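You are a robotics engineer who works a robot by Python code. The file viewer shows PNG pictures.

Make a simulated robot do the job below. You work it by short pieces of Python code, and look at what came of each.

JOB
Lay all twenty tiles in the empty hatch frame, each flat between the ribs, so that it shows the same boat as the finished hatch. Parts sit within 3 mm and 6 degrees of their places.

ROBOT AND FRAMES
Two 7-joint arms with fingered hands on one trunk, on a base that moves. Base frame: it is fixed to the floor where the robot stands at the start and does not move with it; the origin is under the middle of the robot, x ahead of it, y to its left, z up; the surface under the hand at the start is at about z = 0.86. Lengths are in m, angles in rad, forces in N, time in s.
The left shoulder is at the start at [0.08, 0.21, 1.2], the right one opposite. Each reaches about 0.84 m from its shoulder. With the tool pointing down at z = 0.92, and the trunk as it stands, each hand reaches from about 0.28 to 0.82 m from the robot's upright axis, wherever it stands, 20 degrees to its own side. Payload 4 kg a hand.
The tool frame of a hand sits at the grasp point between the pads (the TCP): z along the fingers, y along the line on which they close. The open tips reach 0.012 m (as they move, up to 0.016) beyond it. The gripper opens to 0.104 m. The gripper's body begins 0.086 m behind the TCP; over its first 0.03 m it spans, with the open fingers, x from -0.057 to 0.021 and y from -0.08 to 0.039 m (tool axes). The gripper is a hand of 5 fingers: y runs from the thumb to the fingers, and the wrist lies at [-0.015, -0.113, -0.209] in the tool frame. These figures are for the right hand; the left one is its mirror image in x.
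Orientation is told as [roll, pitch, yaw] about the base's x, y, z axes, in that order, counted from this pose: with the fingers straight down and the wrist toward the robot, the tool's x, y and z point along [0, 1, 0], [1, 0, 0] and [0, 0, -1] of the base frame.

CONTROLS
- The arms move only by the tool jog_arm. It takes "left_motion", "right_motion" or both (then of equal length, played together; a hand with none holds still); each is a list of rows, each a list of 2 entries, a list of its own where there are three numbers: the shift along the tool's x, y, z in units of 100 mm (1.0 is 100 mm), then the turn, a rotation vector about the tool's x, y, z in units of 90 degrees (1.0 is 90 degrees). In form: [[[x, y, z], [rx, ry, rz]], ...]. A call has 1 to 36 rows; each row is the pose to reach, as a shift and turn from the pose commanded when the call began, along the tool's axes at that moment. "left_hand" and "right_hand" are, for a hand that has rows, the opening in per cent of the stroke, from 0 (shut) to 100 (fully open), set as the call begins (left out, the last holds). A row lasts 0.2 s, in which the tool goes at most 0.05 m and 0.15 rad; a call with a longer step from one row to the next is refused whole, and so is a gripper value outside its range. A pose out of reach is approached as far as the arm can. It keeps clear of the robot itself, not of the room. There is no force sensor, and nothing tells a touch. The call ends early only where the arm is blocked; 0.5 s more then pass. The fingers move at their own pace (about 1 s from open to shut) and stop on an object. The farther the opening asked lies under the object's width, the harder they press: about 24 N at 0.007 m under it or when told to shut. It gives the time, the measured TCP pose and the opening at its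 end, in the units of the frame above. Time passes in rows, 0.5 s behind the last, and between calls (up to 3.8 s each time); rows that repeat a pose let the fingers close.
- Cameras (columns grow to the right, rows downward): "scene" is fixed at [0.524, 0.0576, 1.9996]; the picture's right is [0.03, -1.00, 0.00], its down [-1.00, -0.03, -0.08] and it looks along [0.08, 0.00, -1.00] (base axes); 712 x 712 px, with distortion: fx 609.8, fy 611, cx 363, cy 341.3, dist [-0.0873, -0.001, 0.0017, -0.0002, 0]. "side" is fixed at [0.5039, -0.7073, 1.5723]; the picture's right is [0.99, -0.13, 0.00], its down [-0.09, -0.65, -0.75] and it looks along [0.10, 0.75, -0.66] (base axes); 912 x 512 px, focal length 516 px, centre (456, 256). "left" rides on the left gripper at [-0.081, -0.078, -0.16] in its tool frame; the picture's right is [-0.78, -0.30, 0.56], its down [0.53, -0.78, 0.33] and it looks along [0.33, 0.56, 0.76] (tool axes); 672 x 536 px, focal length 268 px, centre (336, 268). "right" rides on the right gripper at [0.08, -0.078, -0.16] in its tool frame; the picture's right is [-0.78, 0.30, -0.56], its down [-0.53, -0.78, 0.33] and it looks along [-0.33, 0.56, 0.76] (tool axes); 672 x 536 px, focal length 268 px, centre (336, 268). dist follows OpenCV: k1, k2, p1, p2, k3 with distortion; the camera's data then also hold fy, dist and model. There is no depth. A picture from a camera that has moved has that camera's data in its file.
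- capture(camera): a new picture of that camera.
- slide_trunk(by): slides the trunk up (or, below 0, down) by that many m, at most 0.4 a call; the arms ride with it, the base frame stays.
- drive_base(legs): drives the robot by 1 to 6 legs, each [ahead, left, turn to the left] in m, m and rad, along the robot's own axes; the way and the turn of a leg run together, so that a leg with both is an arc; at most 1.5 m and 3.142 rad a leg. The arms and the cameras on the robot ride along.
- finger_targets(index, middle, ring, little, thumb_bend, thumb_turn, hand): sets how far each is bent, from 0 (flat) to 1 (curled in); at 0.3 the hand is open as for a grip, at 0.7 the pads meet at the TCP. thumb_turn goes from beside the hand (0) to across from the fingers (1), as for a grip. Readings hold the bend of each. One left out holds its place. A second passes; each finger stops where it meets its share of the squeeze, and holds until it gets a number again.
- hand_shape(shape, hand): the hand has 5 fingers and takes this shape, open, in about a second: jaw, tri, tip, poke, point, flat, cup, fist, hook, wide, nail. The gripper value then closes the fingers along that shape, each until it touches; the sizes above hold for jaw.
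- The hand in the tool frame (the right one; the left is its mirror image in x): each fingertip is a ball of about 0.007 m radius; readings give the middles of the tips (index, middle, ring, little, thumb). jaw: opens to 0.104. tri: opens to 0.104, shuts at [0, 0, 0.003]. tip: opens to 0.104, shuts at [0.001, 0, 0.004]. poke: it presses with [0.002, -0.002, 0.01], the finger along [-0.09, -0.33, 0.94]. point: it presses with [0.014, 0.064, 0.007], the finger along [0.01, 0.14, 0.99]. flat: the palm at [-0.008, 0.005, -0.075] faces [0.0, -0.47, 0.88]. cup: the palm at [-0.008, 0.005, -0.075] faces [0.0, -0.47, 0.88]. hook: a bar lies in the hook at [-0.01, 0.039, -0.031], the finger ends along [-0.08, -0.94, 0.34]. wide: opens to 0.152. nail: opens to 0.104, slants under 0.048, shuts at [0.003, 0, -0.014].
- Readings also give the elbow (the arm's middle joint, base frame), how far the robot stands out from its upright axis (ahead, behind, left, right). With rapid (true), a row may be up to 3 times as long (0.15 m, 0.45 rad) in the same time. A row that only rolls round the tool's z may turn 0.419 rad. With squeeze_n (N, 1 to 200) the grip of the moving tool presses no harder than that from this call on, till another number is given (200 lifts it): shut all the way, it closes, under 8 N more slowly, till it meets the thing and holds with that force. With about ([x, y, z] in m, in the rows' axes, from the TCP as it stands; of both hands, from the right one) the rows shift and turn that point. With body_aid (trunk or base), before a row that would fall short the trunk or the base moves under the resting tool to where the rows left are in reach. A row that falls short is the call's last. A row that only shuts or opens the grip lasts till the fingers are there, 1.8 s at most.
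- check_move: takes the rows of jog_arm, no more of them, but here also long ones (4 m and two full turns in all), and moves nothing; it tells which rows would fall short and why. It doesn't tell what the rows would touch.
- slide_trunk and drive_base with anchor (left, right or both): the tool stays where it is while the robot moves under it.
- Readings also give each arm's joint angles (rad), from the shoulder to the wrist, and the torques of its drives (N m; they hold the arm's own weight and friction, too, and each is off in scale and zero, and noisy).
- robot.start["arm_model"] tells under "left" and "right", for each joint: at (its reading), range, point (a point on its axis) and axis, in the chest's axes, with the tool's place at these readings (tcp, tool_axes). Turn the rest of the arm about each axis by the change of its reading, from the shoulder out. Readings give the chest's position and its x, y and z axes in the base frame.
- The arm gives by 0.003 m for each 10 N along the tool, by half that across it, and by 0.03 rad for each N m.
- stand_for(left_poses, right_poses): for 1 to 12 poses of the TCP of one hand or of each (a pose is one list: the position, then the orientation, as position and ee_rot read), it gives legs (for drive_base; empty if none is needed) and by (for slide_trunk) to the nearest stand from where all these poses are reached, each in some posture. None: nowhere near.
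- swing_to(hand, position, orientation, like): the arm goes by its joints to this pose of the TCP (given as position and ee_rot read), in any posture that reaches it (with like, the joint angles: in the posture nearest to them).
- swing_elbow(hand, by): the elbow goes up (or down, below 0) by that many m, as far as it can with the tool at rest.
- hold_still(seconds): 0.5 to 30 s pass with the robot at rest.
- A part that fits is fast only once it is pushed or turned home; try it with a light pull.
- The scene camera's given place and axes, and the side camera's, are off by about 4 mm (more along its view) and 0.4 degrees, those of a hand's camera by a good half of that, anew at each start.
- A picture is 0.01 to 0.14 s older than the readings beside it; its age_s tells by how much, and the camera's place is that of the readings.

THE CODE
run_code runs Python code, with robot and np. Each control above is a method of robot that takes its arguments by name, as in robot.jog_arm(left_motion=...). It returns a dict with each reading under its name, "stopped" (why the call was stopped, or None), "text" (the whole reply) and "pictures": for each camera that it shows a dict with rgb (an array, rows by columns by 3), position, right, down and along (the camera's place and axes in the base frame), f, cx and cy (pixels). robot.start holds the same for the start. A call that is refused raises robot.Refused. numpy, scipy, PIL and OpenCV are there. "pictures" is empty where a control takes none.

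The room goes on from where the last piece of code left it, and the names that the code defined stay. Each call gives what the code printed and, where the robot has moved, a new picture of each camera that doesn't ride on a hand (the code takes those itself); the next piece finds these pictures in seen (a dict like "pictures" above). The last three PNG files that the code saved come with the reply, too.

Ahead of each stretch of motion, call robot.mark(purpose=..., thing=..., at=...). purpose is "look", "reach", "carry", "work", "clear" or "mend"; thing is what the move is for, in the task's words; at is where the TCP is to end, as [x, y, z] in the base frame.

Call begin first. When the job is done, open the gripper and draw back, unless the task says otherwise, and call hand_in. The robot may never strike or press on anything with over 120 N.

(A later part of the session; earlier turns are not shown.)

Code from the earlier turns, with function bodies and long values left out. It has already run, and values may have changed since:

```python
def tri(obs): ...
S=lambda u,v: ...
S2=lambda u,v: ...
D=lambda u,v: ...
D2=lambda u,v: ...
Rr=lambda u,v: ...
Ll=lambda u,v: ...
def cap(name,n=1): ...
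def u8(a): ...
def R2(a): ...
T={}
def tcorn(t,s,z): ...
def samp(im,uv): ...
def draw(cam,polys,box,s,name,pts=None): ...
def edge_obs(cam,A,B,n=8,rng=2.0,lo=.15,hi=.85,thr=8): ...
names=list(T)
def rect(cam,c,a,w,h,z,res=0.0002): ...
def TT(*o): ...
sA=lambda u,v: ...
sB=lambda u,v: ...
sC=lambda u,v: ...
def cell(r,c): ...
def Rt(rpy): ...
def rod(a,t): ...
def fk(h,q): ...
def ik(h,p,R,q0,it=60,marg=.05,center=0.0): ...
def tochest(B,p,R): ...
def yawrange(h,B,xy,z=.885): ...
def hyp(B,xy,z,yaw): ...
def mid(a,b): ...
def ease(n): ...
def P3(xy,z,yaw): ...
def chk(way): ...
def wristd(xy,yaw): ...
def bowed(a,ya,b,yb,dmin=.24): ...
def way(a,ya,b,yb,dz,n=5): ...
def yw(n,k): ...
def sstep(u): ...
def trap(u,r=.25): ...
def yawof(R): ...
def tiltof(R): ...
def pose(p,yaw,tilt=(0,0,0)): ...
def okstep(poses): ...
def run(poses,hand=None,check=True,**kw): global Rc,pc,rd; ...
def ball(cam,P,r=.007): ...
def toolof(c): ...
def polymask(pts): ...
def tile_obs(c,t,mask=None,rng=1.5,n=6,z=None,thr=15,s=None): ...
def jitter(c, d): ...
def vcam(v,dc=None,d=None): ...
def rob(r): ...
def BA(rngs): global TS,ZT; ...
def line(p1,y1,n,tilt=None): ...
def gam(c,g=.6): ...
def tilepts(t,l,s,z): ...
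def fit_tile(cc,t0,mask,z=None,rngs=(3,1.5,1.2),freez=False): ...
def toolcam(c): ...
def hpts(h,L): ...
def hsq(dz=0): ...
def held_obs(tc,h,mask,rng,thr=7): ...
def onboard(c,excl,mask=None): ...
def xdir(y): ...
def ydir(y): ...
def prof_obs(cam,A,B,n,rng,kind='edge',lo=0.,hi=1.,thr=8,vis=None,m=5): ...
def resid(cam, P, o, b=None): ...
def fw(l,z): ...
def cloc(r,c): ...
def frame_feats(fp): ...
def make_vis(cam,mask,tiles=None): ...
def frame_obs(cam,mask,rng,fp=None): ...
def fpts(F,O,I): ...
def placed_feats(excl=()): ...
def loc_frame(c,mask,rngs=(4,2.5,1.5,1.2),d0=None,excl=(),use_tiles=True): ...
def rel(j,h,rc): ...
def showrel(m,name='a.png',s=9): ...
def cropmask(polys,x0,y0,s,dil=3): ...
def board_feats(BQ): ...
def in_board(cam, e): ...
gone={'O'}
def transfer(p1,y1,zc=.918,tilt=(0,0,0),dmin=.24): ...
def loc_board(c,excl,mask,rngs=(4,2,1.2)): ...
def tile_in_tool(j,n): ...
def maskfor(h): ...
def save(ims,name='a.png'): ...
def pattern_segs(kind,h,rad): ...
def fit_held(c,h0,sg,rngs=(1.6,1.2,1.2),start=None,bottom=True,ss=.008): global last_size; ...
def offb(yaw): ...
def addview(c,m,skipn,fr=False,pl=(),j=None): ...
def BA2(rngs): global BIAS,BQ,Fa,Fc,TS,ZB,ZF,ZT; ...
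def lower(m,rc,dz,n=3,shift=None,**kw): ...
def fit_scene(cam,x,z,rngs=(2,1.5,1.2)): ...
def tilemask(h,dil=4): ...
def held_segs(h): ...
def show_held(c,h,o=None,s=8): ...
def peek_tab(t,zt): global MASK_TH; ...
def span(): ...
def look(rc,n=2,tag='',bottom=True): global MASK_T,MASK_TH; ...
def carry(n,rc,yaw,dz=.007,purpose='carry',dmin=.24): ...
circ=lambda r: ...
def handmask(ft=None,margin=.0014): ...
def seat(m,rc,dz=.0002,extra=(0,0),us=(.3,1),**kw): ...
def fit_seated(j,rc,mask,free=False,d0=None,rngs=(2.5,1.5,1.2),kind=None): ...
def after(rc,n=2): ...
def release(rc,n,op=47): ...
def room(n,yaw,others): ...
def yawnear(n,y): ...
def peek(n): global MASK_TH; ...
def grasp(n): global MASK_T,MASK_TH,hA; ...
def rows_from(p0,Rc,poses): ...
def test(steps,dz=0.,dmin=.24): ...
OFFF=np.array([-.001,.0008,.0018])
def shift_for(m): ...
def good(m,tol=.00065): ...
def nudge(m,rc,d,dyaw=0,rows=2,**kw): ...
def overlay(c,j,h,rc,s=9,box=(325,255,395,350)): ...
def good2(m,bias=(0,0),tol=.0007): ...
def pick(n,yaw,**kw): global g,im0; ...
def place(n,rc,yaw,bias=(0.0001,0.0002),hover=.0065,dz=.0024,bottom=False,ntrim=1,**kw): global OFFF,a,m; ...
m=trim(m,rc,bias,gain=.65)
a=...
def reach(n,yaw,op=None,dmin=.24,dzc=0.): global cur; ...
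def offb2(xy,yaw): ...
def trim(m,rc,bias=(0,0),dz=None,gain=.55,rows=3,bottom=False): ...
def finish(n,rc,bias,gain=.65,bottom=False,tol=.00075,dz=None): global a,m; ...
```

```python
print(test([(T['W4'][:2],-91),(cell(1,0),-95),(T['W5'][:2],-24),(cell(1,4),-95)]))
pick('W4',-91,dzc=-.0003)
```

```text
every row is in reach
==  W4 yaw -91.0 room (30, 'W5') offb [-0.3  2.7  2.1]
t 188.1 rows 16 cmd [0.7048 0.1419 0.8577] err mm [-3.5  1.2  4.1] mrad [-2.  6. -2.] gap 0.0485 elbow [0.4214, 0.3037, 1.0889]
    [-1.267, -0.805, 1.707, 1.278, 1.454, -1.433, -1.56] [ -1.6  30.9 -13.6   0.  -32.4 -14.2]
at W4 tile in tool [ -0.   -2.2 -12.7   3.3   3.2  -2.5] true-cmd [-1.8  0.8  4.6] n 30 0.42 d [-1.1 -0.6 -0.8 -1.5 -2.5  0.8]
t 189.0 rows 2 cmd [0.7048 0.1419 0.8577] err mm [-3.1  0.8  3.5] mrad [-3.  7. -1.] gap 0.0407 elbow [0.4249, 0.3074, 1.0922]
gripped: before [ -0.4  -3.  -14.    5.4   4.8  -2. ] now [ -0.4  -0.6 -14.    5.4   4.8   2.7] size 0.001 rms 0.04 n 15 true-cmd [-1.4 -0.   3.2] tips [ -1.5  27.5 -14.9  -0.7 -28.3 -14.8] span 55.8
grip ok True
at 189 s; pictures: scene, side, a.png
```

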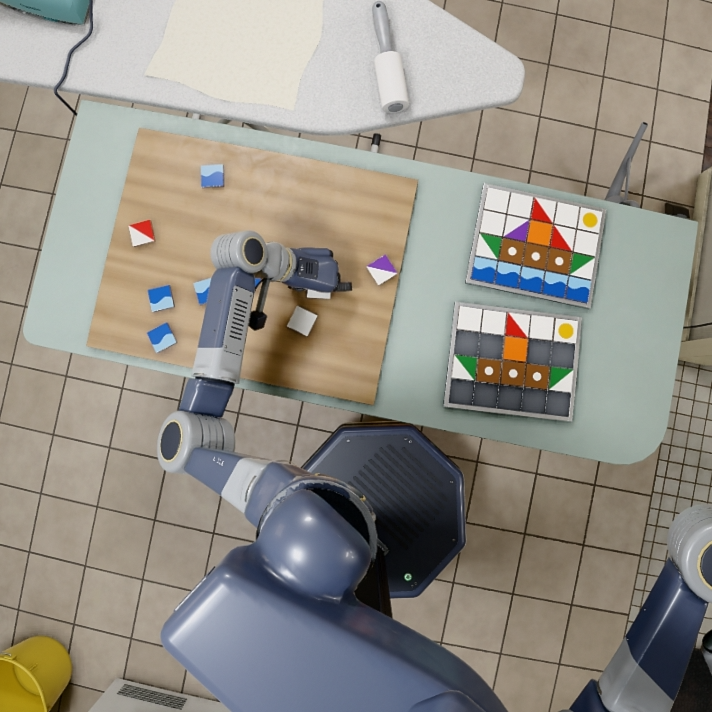

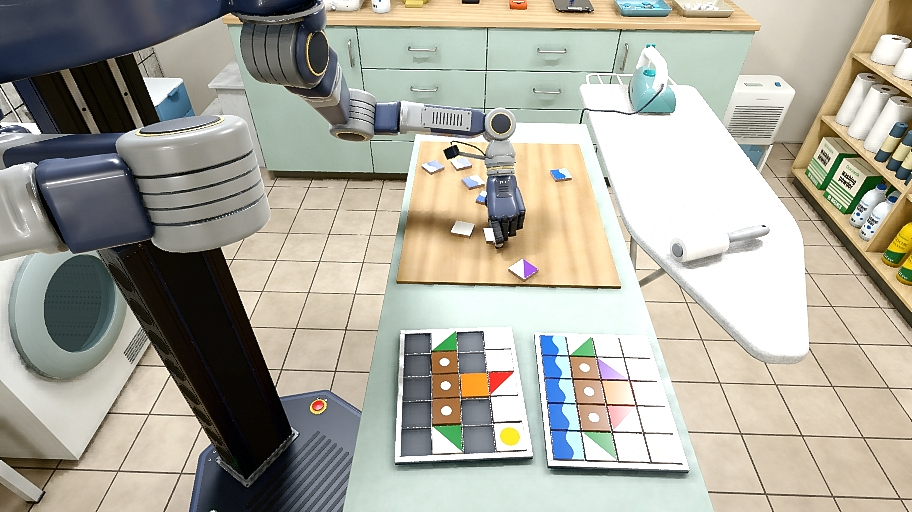

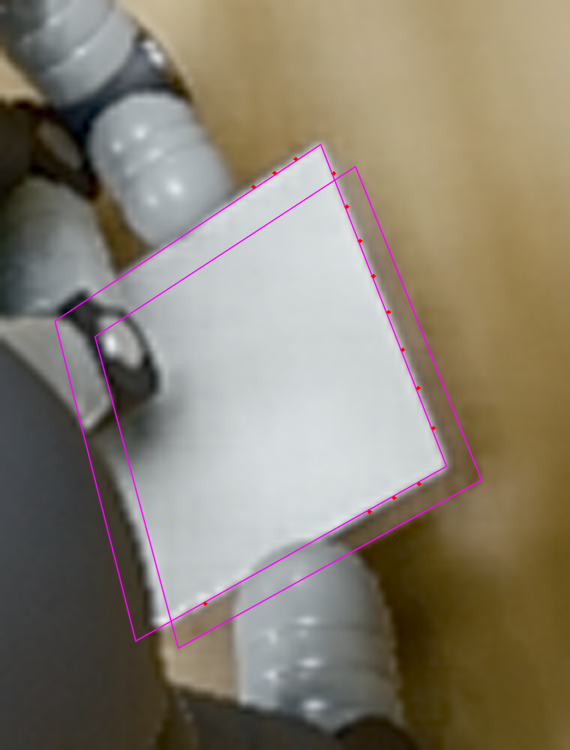

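```python
place('W4',(1,0),-95,bias=(0.0002,-.0002),hover=.007,dz=.0027)
```

```text
t 191.8 rows 12 cmd [ 0.6082 -0.139   0.8683] err mm [-3.   1.3  1.4] mrad [-0.  7. -0.] gap 0.0382 elbow [0.4582, 0.2218, 1.0442]
   span 52.2 [-1.693, -0.545, 1.532, 1.667, 1.002, -1.162, -0.812] [ -1.8  25.4 -14.2  -1.6 -26.8 -14.9]
 held [ -0.8  -0.5 -14.    1.5   4.2  -2.5] size 0.002 rms 0.07 n 28 | frame n 147 mad 0.13 true-cmd [-1.7  0.4  0.9] | off [-0.39 -0.7 ] dz 7.1 yaw 0.23 tilt [-0.1 -0. ]
t 192.5 rows 3 cmd [ 0.6089 -0.1384  0.8633] err mm [-3.4  1.1  2.5] mrad [-0.  7.  4.] gap 0.0382 elbow [0.4522, 0.2178, 1.045]
 held [ -0.7  -0.4 -14.   -0.6  11.3  -4.2] size 0.001 rms 0.04 n 16 | frame n 152 mad 0.13 true-cmd [-0.7  0.4  1.6] | off [1.35 0.11] dz 2.8 yaw 0.26 tilt [-0.3 -0.5]
   asked [ 0.7  0.6 -5. ] got [ 1.7  0.7 -4.3] [-1.688, -0.541, 1.529, 1.653, 1.005, -1.154, -0.827]
t 193.3 rows 3 cmd [ 0.6083 -0.1385  0.8633] err mm [-3.1  2.   1.3] mrad [-1.  6. -1.] gap 0.0382 elbow [0.4575, 0.2201, 1.0467]
 held [ -0.7  -0.4 -14.   -0.3  10.6  -4.2] size 0.002 rms 0.03 n 16 | frame n 146 mad 0.13 true-cmd [-1.   0.9  1.3] | off [0.37 0.42] dz 2.5 yaw -0.21 tilt [-0.2 -0.4]
   asked [-0.6349 -0.1713  0.    ] got [-1.   0.4 -0.3]
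t 194.6 rows 1 cmd [ 0.6083 -0.1385  0.8633] err mm [-3.   0.9  3.7] mrad [-0.  6. -1.] gap 0.0494 elbow [0.4575, 0.2201, 1.0467]
   tips [ -0.5  30.4 -13.5   0.1 -32.5 -13.8]
seated fit: off [0.15 0.64] yaw -0.11 size -0.001 rms 0.04 n 23 | free: off [0.32 0.45] dz -0.37 tilt [-0.2 -0.1] rms 0.03 | frame 146 0.13 [-1.1  0.5  1.6]
released True
at 195 s; pictures: scene, side, a.png
```

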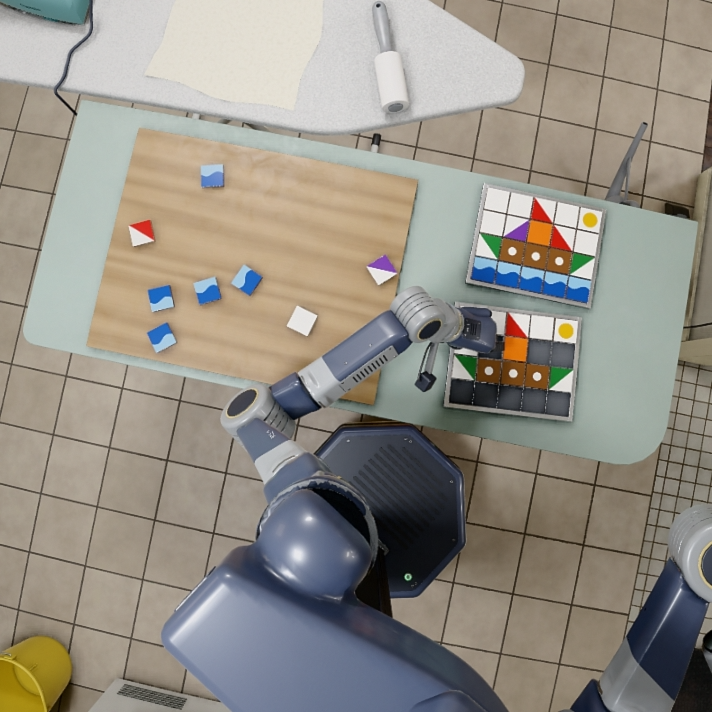

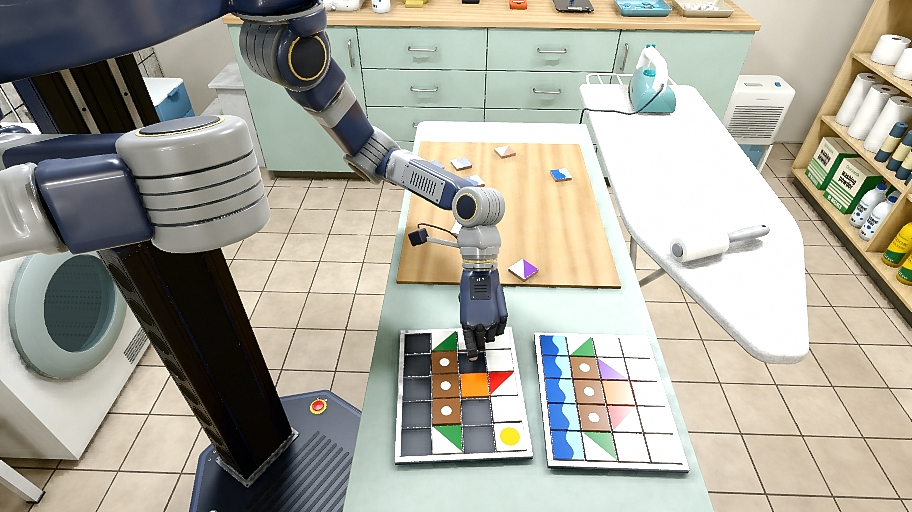

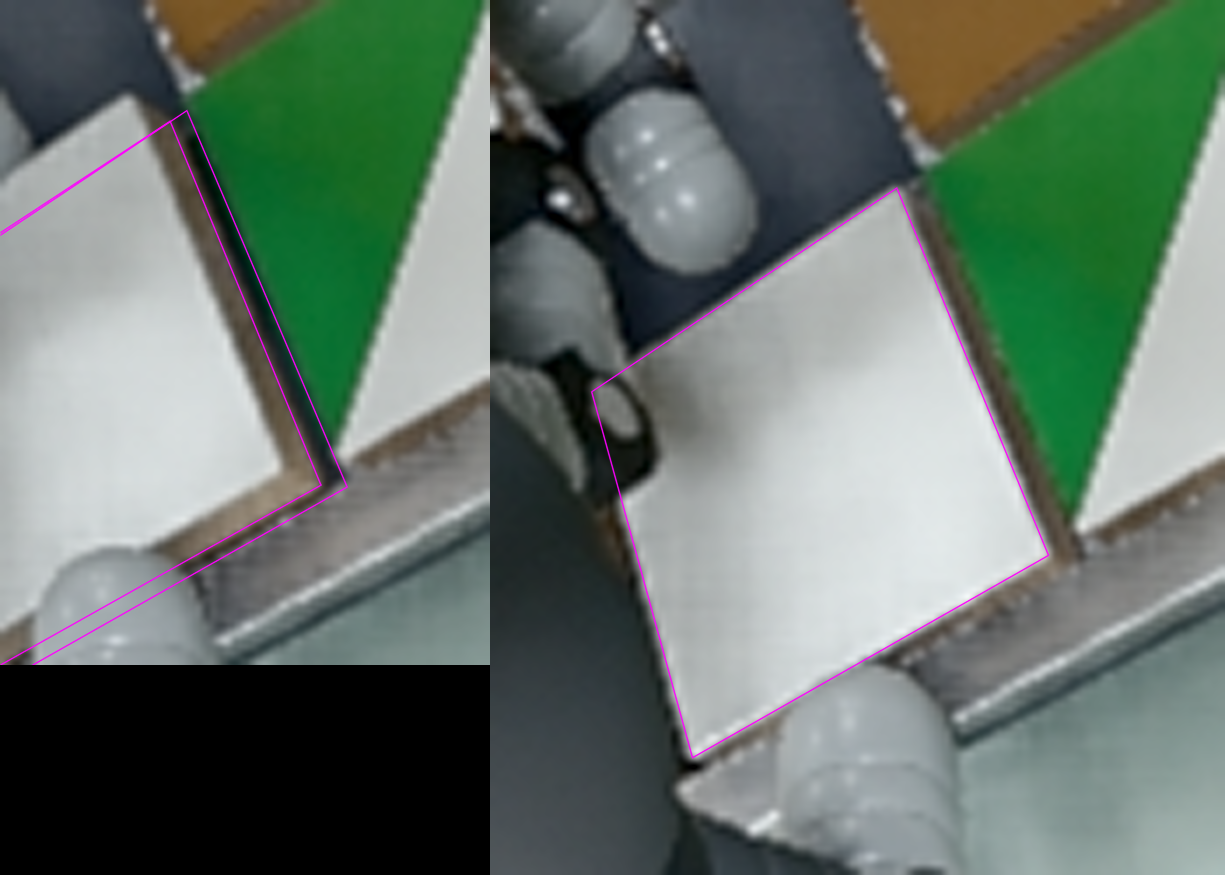

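```python
xf,Of,rf,Qf=fit_seated(a['j'],(2,0),handmask(),True,kind='G'); print('G1 free',(xf[:2]*1000).round(2),xf[3]*1000,np.degrees(xf[4:6]),rf.std(),len(Of))
for y in (-114,-24):
    print(y,room('W5',yawnear('W5',y),set(names)-gone),test([(T['W5'][:2],y),(cell(1,4),-95),(T['B4'][:2],-32),(cell(3,2),-95)]))
```

```text
G1 free [0.27 0.28] -0.4361665408898417 [-0.5211 -0.3818] 0.12084179097948264 40
-114 (59, 'B4') left hand would fall short: row 12, 13, 14, 15, 16, 27 (row 12: joint 1 at its end (1 is at the shoulder); short by 0.065 m and 0.052 rad; another pos
-24 (96, 'B4') every row is in reach
at 195 s; pictures: scene, side
```

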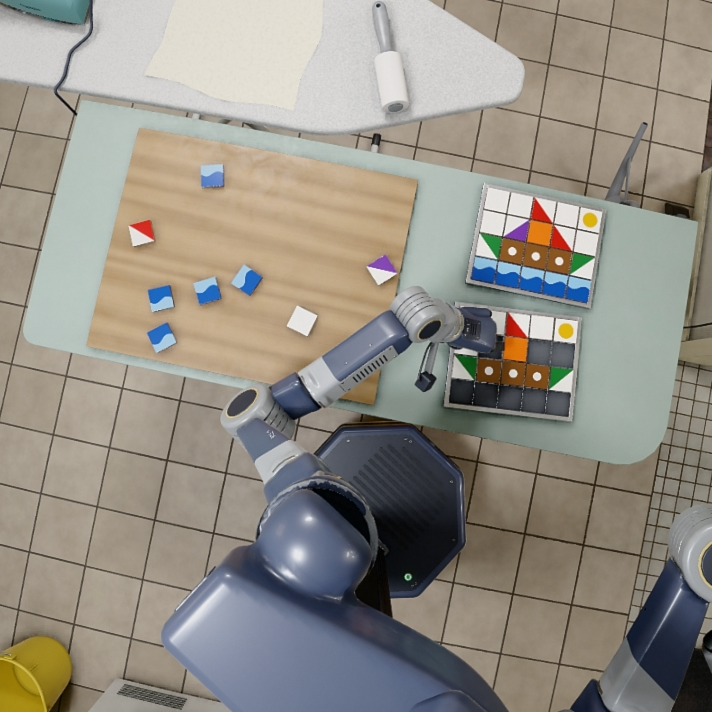

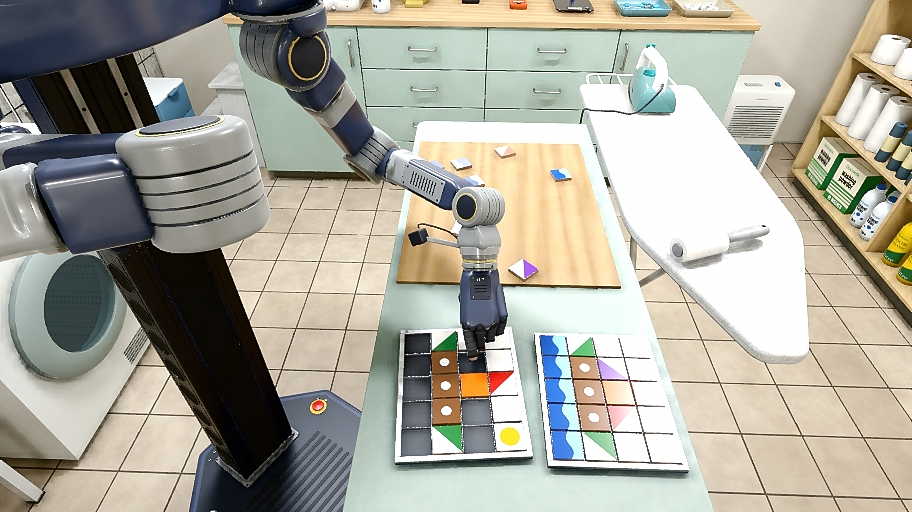

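```python
pick('W5',-24,dzc=-.0003)
```

```text
==  W5 yaw -24.3 room (96, 'B4') offb [-1.   1.7  2.1]
t 198.0 rows 15 cmd [0.6398 0.1717 0.8577] err mm [-2.4  1.9  5.9] mrad [-1.  2.  2.] gap 0.0485 elbow [0.2404, 0.2416, 1.0623]
    [-0.264, -0.614, 1.072, 1.873, 0.843, -0.976, -0.532] [ -1.2  31.1 -13.5   0.1 -32.5 -13.8]
at W5 tile in tool [ -1.3  -1.4 -13.    0.3   0.2   0.6] true-cmd [-0.1  1.1  4.2] n 53 0.36 d [ 0.5 -0.5 -0.6  1.3 -0.2  0.2]
t 198.9 rows 2 cmd [0.6398 0.1717 0.8577] err mm [-1.8  1.3  2.8] mrad [-3.  3.  1.] gap 0.0406 elbow [0.2404, 0.2416, 1.0623]
gripped: before [ -0.8  -2.2 -14.1   0.9   1.3  -0.6] now [ -1.5  -0.5 -14.1   0.9   1.3  -8. ] size -0.005 rms 0.11 n 15 true-cmd [0.3 0.4 3.1] tips [ -1.1  26.5 -14.9  -0.8 -26.7 -14.8] span 53.2
grip ok True
at 199 s; pictures: scene, side, a.png
```

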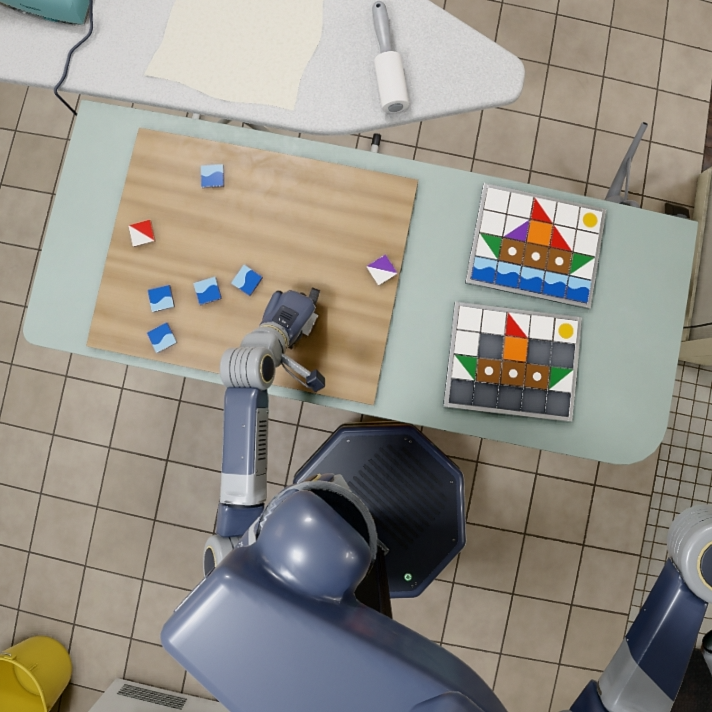

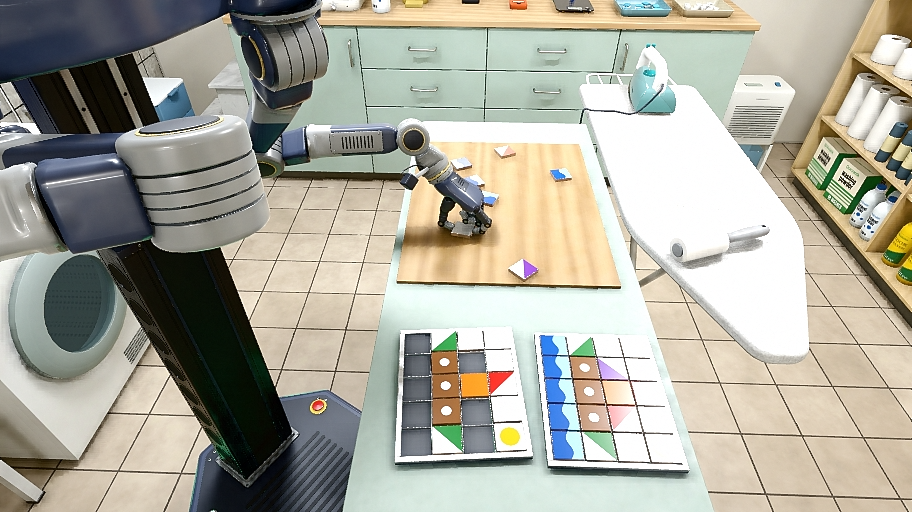

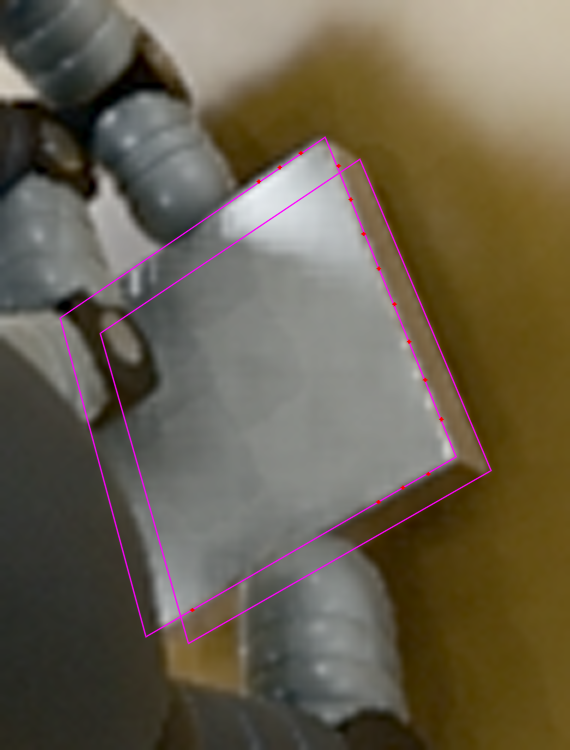

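```python
def place(n,rc,yaw,bias=(0.0001,0.0002),hover=.007,dz=.0027,bottom=False,ntrim=1,**kw):
    global m,a,OFFF
    OFFF=np.array([.0002,.0002,.001]) if yaw>-50 else np.array([-.0018,.0008,.0008])
    m=carry(n,rc,yaw,dz=hover,**kw); ims=[m['im']]
    if np.abs(m['l']).max()>.005 or abs(m['dy'])>5 or m['inf']['mad']>.35 or m['inf']['n']<40: print('CHECK'); save(ims); return False
    m['l']=m['l']-np.array(bias)
    m=lower(m,rc,dz,shift=np.array([-.0001,.0001,.0004]) if yaw>-50 else np.array([.0006,-.0001,.0006]),bottom=bottom)
    for k in range(ntrim):
        if good2(m,bias): break
        m=trim(m,rc,bias,bottom=bottom,gain=.6)
    ims+=[overlay(m['c'],m['j'],m['h'],rc,s=7)]
    ok=good2(m,bias)
    if ok: a=release(rc,n); ims=ims[1:]+[a['im']]
    save(ims); print('released',ok); return ok
place('W5',(1,4),-95,bias=(0.0001,.0001))
```

```text
t 204.1 rows 18 cmd [ 0.5938 -0.3221  0.8682] err mm [-4.5  0.1  1.7] mrad [ 0.  4. -1.] gap 0.0381 elbow [0.4059, -0.0008, 1.0212]
   span 53.0 [-0.326, 0.447, 0.258, 1.274, 0.389, -1.288, -0.904] [ -2.3  26.3 -14.5  -0.8 -26.7 -14.8]
 held [ -1.6  -0.4 -14.1   4.4   5.4   0.7] size -0.001 rms 0.10 n 28 | frame n 96 mad 0.29 true-cmd [-3.1 -0.7  1.7] | off [-1.11 -1.56] dz 7.9 yaw -0.59 tilt [ 0.2 -0.2]
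t 204.9 rows 3 cmd [ 0.5946 -0.3205  0.8625] err mm [-3.5  1.7  2.2] mrad [ 0.  4. -3.] gap 0.0381 elbow [0.4038, 0.0014, 1.0197]
 held [ -1.4  -0.4 -14.    2.8  17.9  -2.9] size -0.002 rms 0.19 n 16 | frame n 98 mad 0.24 true-cmd [-1.4  0.4  1. ] | off [1.33 1.34] dz 1.5 yaw 0.11 tilt [ 0.2 -0.9]
   asked [ 0.8  1.7 -5.8] got [ 2.5  2.8 -6.4] [-0.321, 0.44, 0.262, 1.262, 0.391, -1.272, -0.913]
t 205.6 rows 3 cmd [ 0.5938 -0.3211  0.8625] err mm [-2.4  0.6  2.1] mrad [0. 4. 1.] gap 0.0381 elbow [0.4059, 0.001, 1.0175]
 held [ -1.4  -0.5 -14.   -0.8  15.8  -2. ] size -0.001 rms 0.05 n 16 | frame n 96 mad 0.27 true-cmd [-0.5 -0.1  0.9] | off [1.5  0.19] dz 1.3 yaw 0.09 tilt [-0.1 -0.8]
   asked [-0.739  -0.7432  0.    ] got [ 0.1 -1.2 -0.1]
released False
at 206 s; pictures: scene, side, a.png
```

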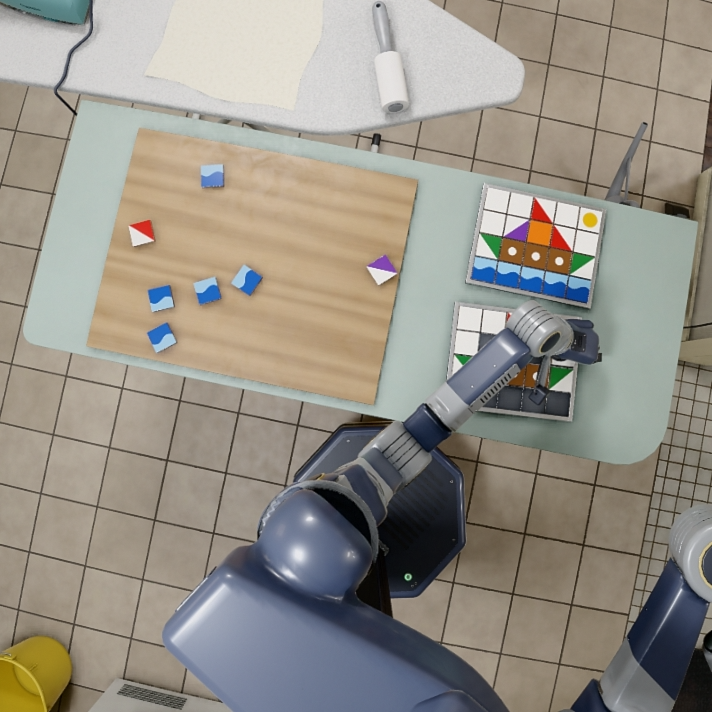

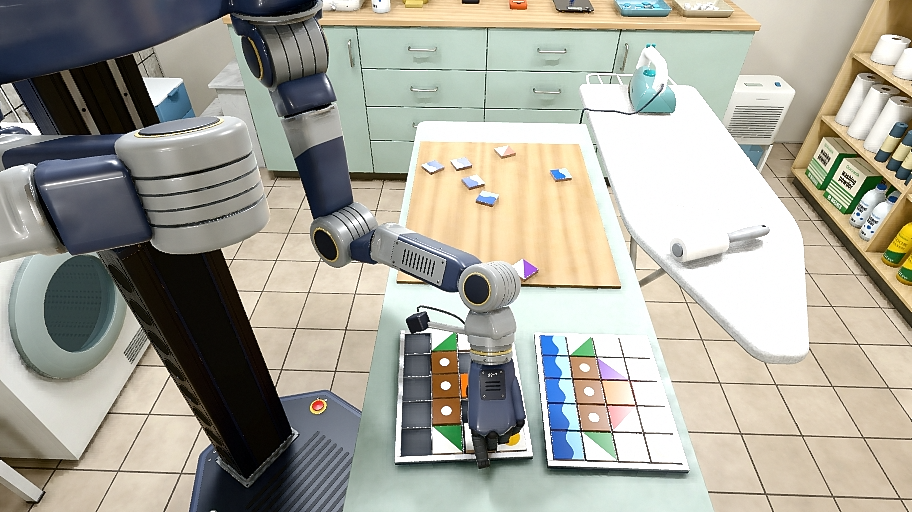

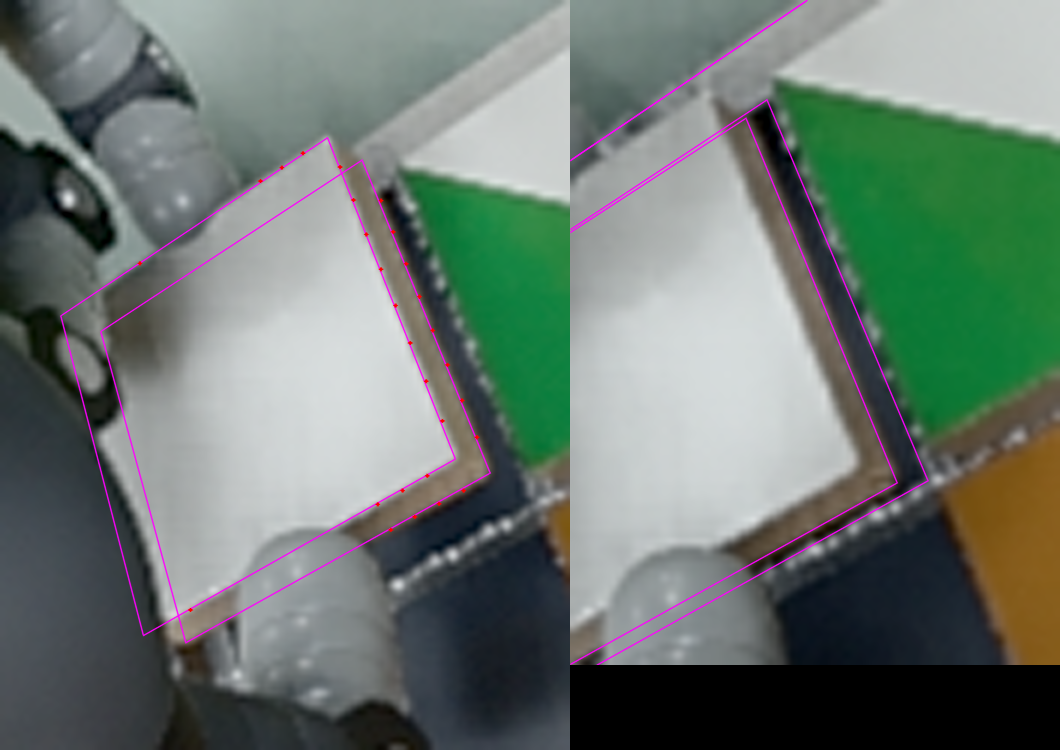

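```python
finish('W5',(1,4),(0.0001,.0001),gain=.55,dz=.0017)
```

```text
t 206.3 rows 3 cmd [ 0.593  -0.3211  0.8628] err mm [-2.3  0.7  2.4] mrad [3. 3. 1.] gap 0.0379 elbow [0.4051, 0.0008, 1.0201]
 held [ -1.5  -0.5 -14.    2.9  12.5  -2.3] size -0.002 rms 0.17 n 16 | frame n 99 mad 0.29 true-cmd [-0.5 -0.3  0.8] | off [ 0.65 -0.  ] dz 1.6 yaw 0.07 tilt [ 0.2 -0.6]
   asked [-0.7683 -0.0514  0.369 ] got [-0.8 -0.1  0.3]
t 207.4 rows 1 cmd [ 0.593  -0.3211  0.8628] err mm [-1.2 -0.4  1.8] mrad [1. 3. 1.] gap 0.0483 elbow [0.4051, 0.0008, 1.0201]
   tips [ -1.1  30.3 -14.4  -1.  -32.  -14.1]
seated fit: off [-0.68  0.65] yaw -0.17 size -0.004 rms 0.09 n 25 | free: off [-0.16  0.13] dz -0.98 tilt [-0.  -0.6] rms 0.06 | frame 100 0.24 [-0.5 -0.2  1.6]
released True
at 207 s; pictures: scene, side, a.png
```

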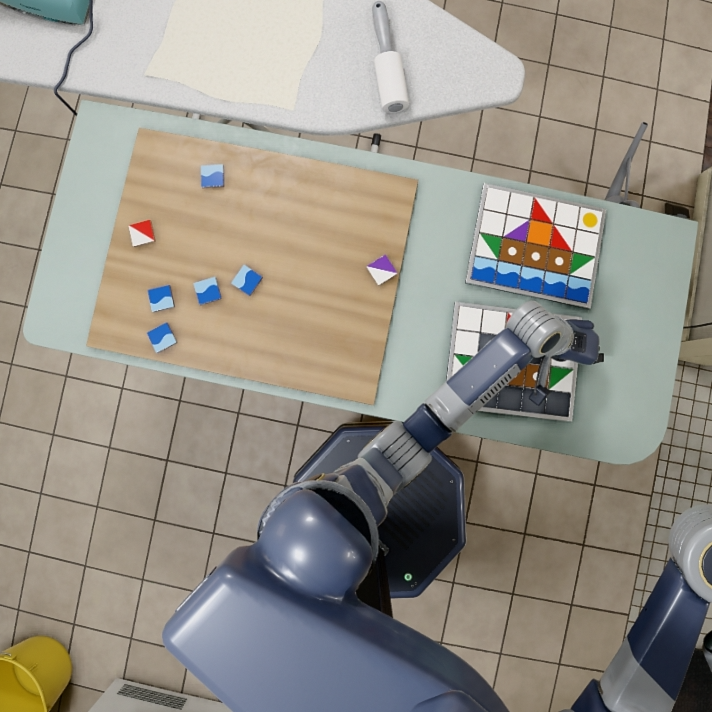

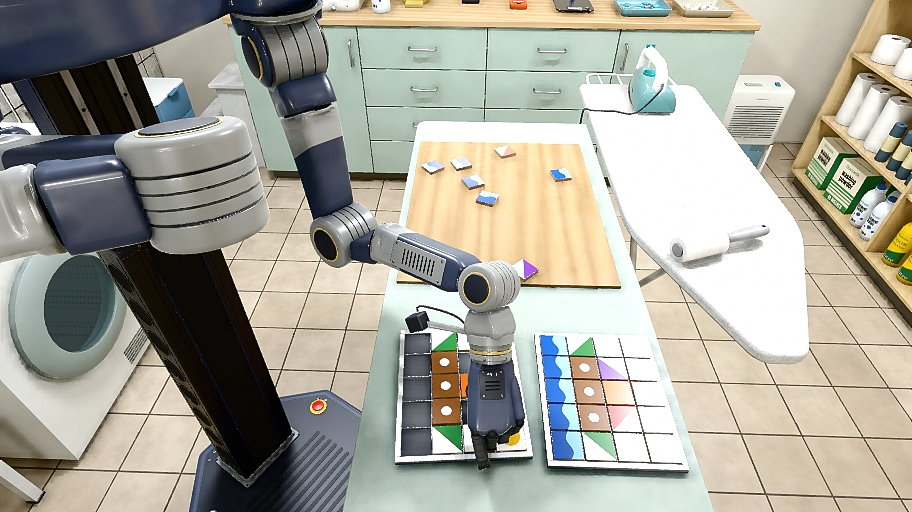

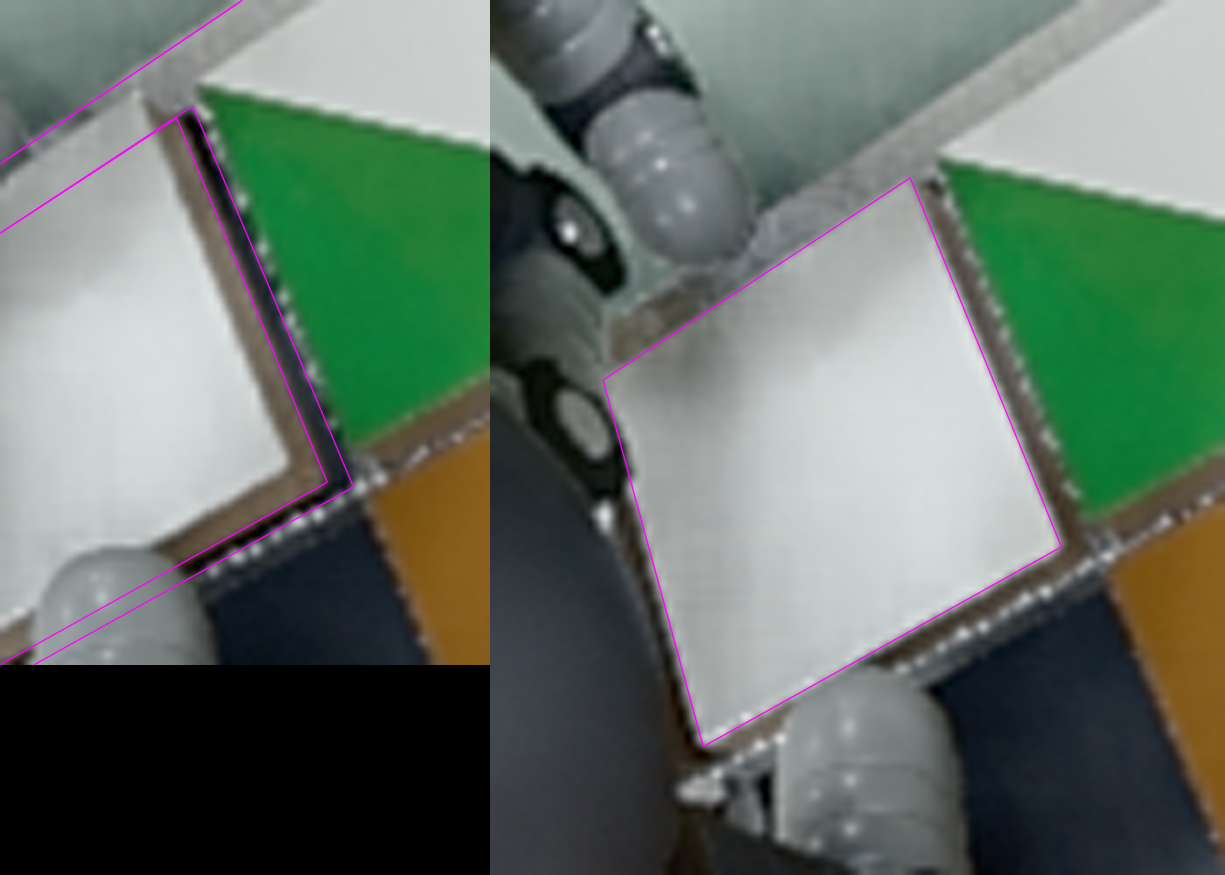

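```python
oth=set(names)-gone
for n,ys in dict(B4=[-32,58],B5=[119,-61,29,-151],B2=[105,-75,15,-165],R1=[106,16,-74],P=[34,124,-56],B1=[5,95],B3=[19,109,-71]).items():
    print(n,[(y,room(n,yawnear(n,y),oth)) for y in ys])
print(test([(T['B4'][:2],-32),(cell(3,2),-95)]))
print(test([(T['B4'][:2],-32),(cell(3,2),-95),(T['B5'][:2],-61),(cell(3,4),85)]))
print(test([(T['B4'][:2],-32),(cell(3,2),-95),(T['B5'][:2],-61),(cell(3,0),85)]))
print(test([(T['B4'][:2],-32),(cell(3,2),-95),(T['B2'][:2],-75),(cell(3,0),85)]))
print(test([(T['B4'][:2],-32),(cell(3,2),-95),(T['B5'][:2],119),(cell(3,4),-95)]))
```

```text
B4 [(-32, (17, 'B3')), (58, (23, 'B3'))]
B5 [(119, (34, 'B2')), (-61, (34, 'B2')), (29, (4, 'B2')), (-151, (4, 'B2'))]
B2 [(105, (18, 'B3')), (-75, (19, 'B3')), (15, (-2, 'B5')), (-165, (-1, 'B5'))]
R1 [(106, (99, 'B1')), (16, (61, 'B2')), (-74, (100, 'B1'))]
P [(34, (200, 'B4')), (124, (183, 'B4')), (-56, (182, 'B4'))]
B1 [(5, (120, 'R1')), (95, (105, 'R1'))]
B3 [(19, (49, 'B4')), (109, (-3, 'B4')), (-71, (-2, 'B4'))]
every row is in reach
every row is in reach
every row is in reach
every row is in reach
every row is in reach
at 207 s; pictures: scene, side
```

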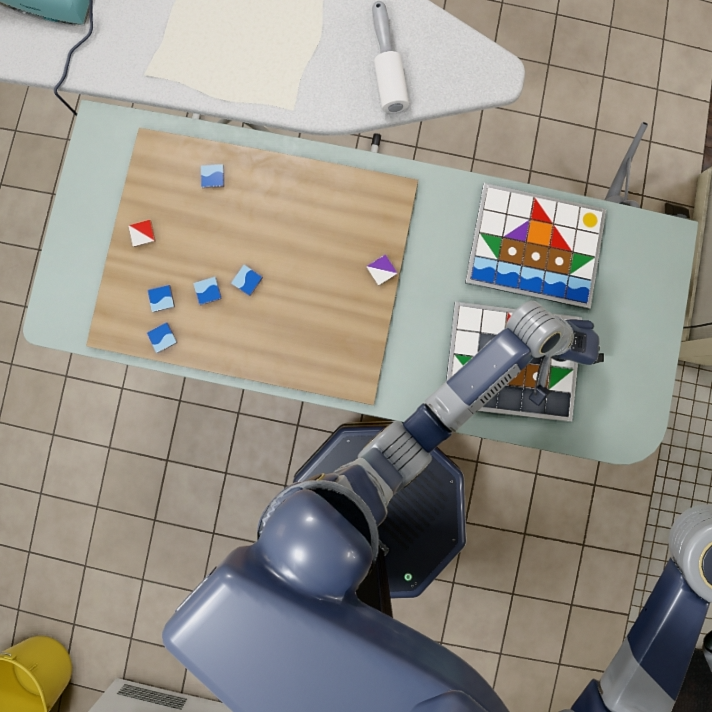

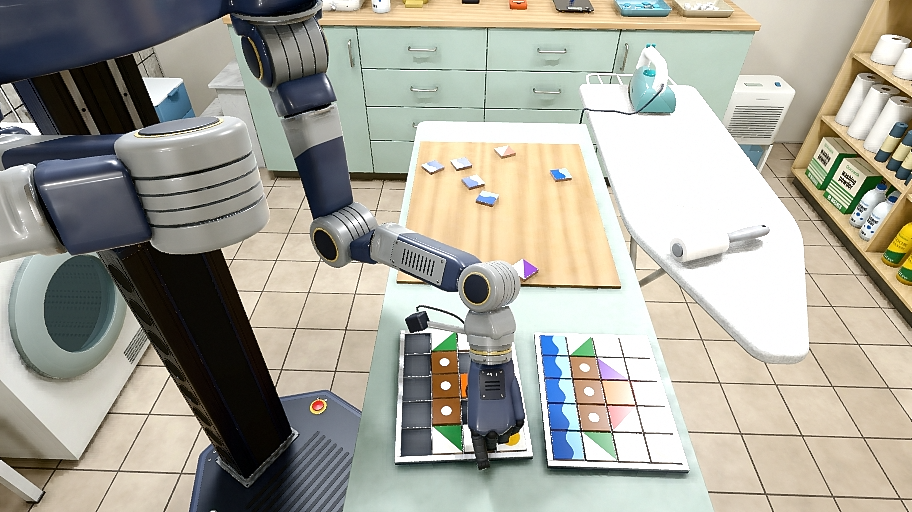

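```python
pick('B4',-32,dzc=-.0004)
```

```text
==  B4 yaw -31.9 room (17, 'B3') offb [-0.4  2.   2.1]
t 211.4 rows 19 cmd [0.713  0.2789 0.8576] err mm [-1.5  1.4  4.1] mrad [-1.  2.  0.] gap 0.0486 elbow [0.4803, 0.0956, 1.0249]
    [0.801, 0.463, 0.977, 1.396, 0.269, -1.66, -1.536] [ -1.1  30.3 -14.4  -1.  -32.  -14.1]
at B4 tile in tool [ -1.3  -1.4 -12.8   0.9   0.8   1.3] true-cmd [0.3 1.3 4.5] n 31 0.51 d [-1.  -0.4 -0.4 -0.4 -2.2  1.1]
t 212.3 rows 2 cmd [0.713  0.2789 0.8576] err mm [-0.8  0.9  3.5] mrad [-3.  3.  0.] gap 0.0405 elbow [0.4784, 0.0906, 1.0262]
gripped: before [ -0.9  -1.7 -13.8   1.5  -0.6   2.3] now [ -1.6  -0.5 -13.8   1.5  -0.6   8.1] size -0.003 rms 0.09 n 15 true-cmd [0.4 0.9 3.5] tips [ -2.1  27.  -15.5  -0.9 -28.1 -15.1] span 55.1
grip ok False
at 212 s; pictures: scene, side, a.png
```

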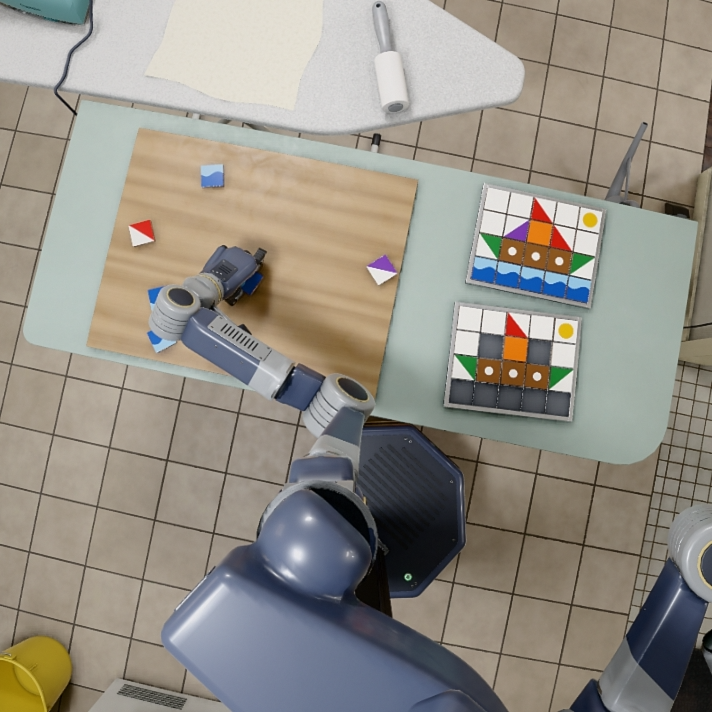

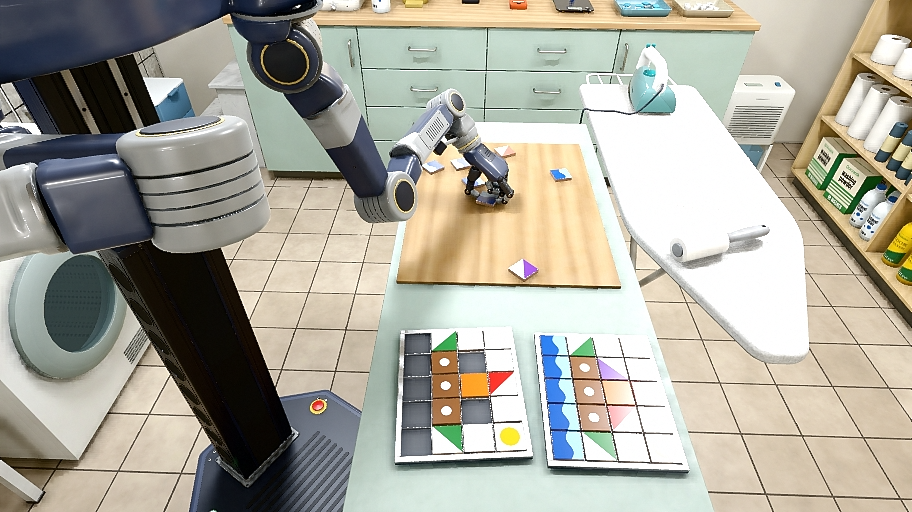

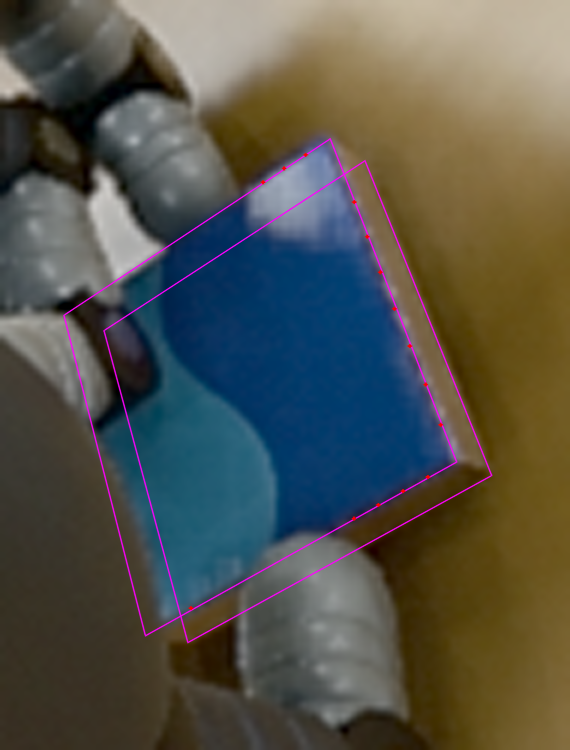

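```python
place('B4',(3,2),-95,bias=(0.0003,-.0001),dz=.003)
```

```text
t 216.4 rows 18 cmd [ 0.5101 -0.2227  0.8685] err mm [-3.3  2.  -0.6] mrad [3. 4. 0.] gap 0.038 elbow [0.3428, 0.1114, 0.9981]
   span 53.0 [-0.354, 0.007, 0.202, 1.765, 0.45, -1.311, -0.791] [ -2.3  25.9 -14.3  -0.9 -27.1 -15.1]
 held [ -1.7  -0.4 -13.8   0.   -1.4  10.1] size 0.001 rms 0.10 n 28 | frame n 89 mad 0.15 true-cmd [-2.3  0.8  0.1] | off [-0.56 -0.2 ] dz 6.3 yaw -0.11 tilt [0.2 0.2]
t 217.2 rows 3 cmd [ 0.5104 -0.2225  0.8646] err mm [-5.5  2.6  0.5] mrad [4. 5. 0.] gap 0.038 elbow [0.34, 0.1164, 0.9994]
 held [ -1.7  -0.4 -13.8  -0.5   1.6   9.4] size 0.000 rms 0.05 n 16 | frame n 82 mad 0.15 true-cmd [-2.8  1.1  1.2] | off [-0.81  0.15] dz 3.5 yaw 0.02 tilt [0.1 0.1]
   asked [ 0.3  0.1 -3.9] got [-0.3  0.4 -2.8] [-0.354, 0.002, 0.202, 1.759, 0.452, -1.299, -0.792]
t 217.9 rows 3 cmd [ 0.511  -0.2227  0.8646] err mm [-4.3  0.4  1.6] mrad [4. 3. 1.] gap 0.038 elbow [0.341, 0.1142, 0.9976]
 held [ -1.7  -0.4 -13.8  -1.3   1.8   9.3] size 0.001 rms 0.04 n 16 | frame n 88 mad 0.14 true-cmd [-2.2  0.5  1. ] | off [ 0.56 -0.52] dz 3.3 yaw 0.01 tilt [0.1 0.1]
   asked [ 0.6655 -0.1492  0.    ] got [ 1.3 -0.8 -0.3]
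t 219.2 rows 1 cmd [ 0.511  -0.2227  0.8646] err mm [-4.8  0.5  1.1] mrad [4. 3. 1.] gap 0.0493 elbow [0.341, 0.1142, 0.9976]
   tips [ -1.5  31.4 -13.1  -1.6 -31.9 -13.8]
seated fit: off [ 0.27 -0.02] yaw 0.05 size 0.001 rms 0.11 n 24 | free: off [0.16 0.09] dz 0.22 tilt [0.  0.1] rms 0.10 | frame 78 0.14 [-2.8  0.7  0.6]
released True
at 219 s; pictures: scene, side, a.png
```

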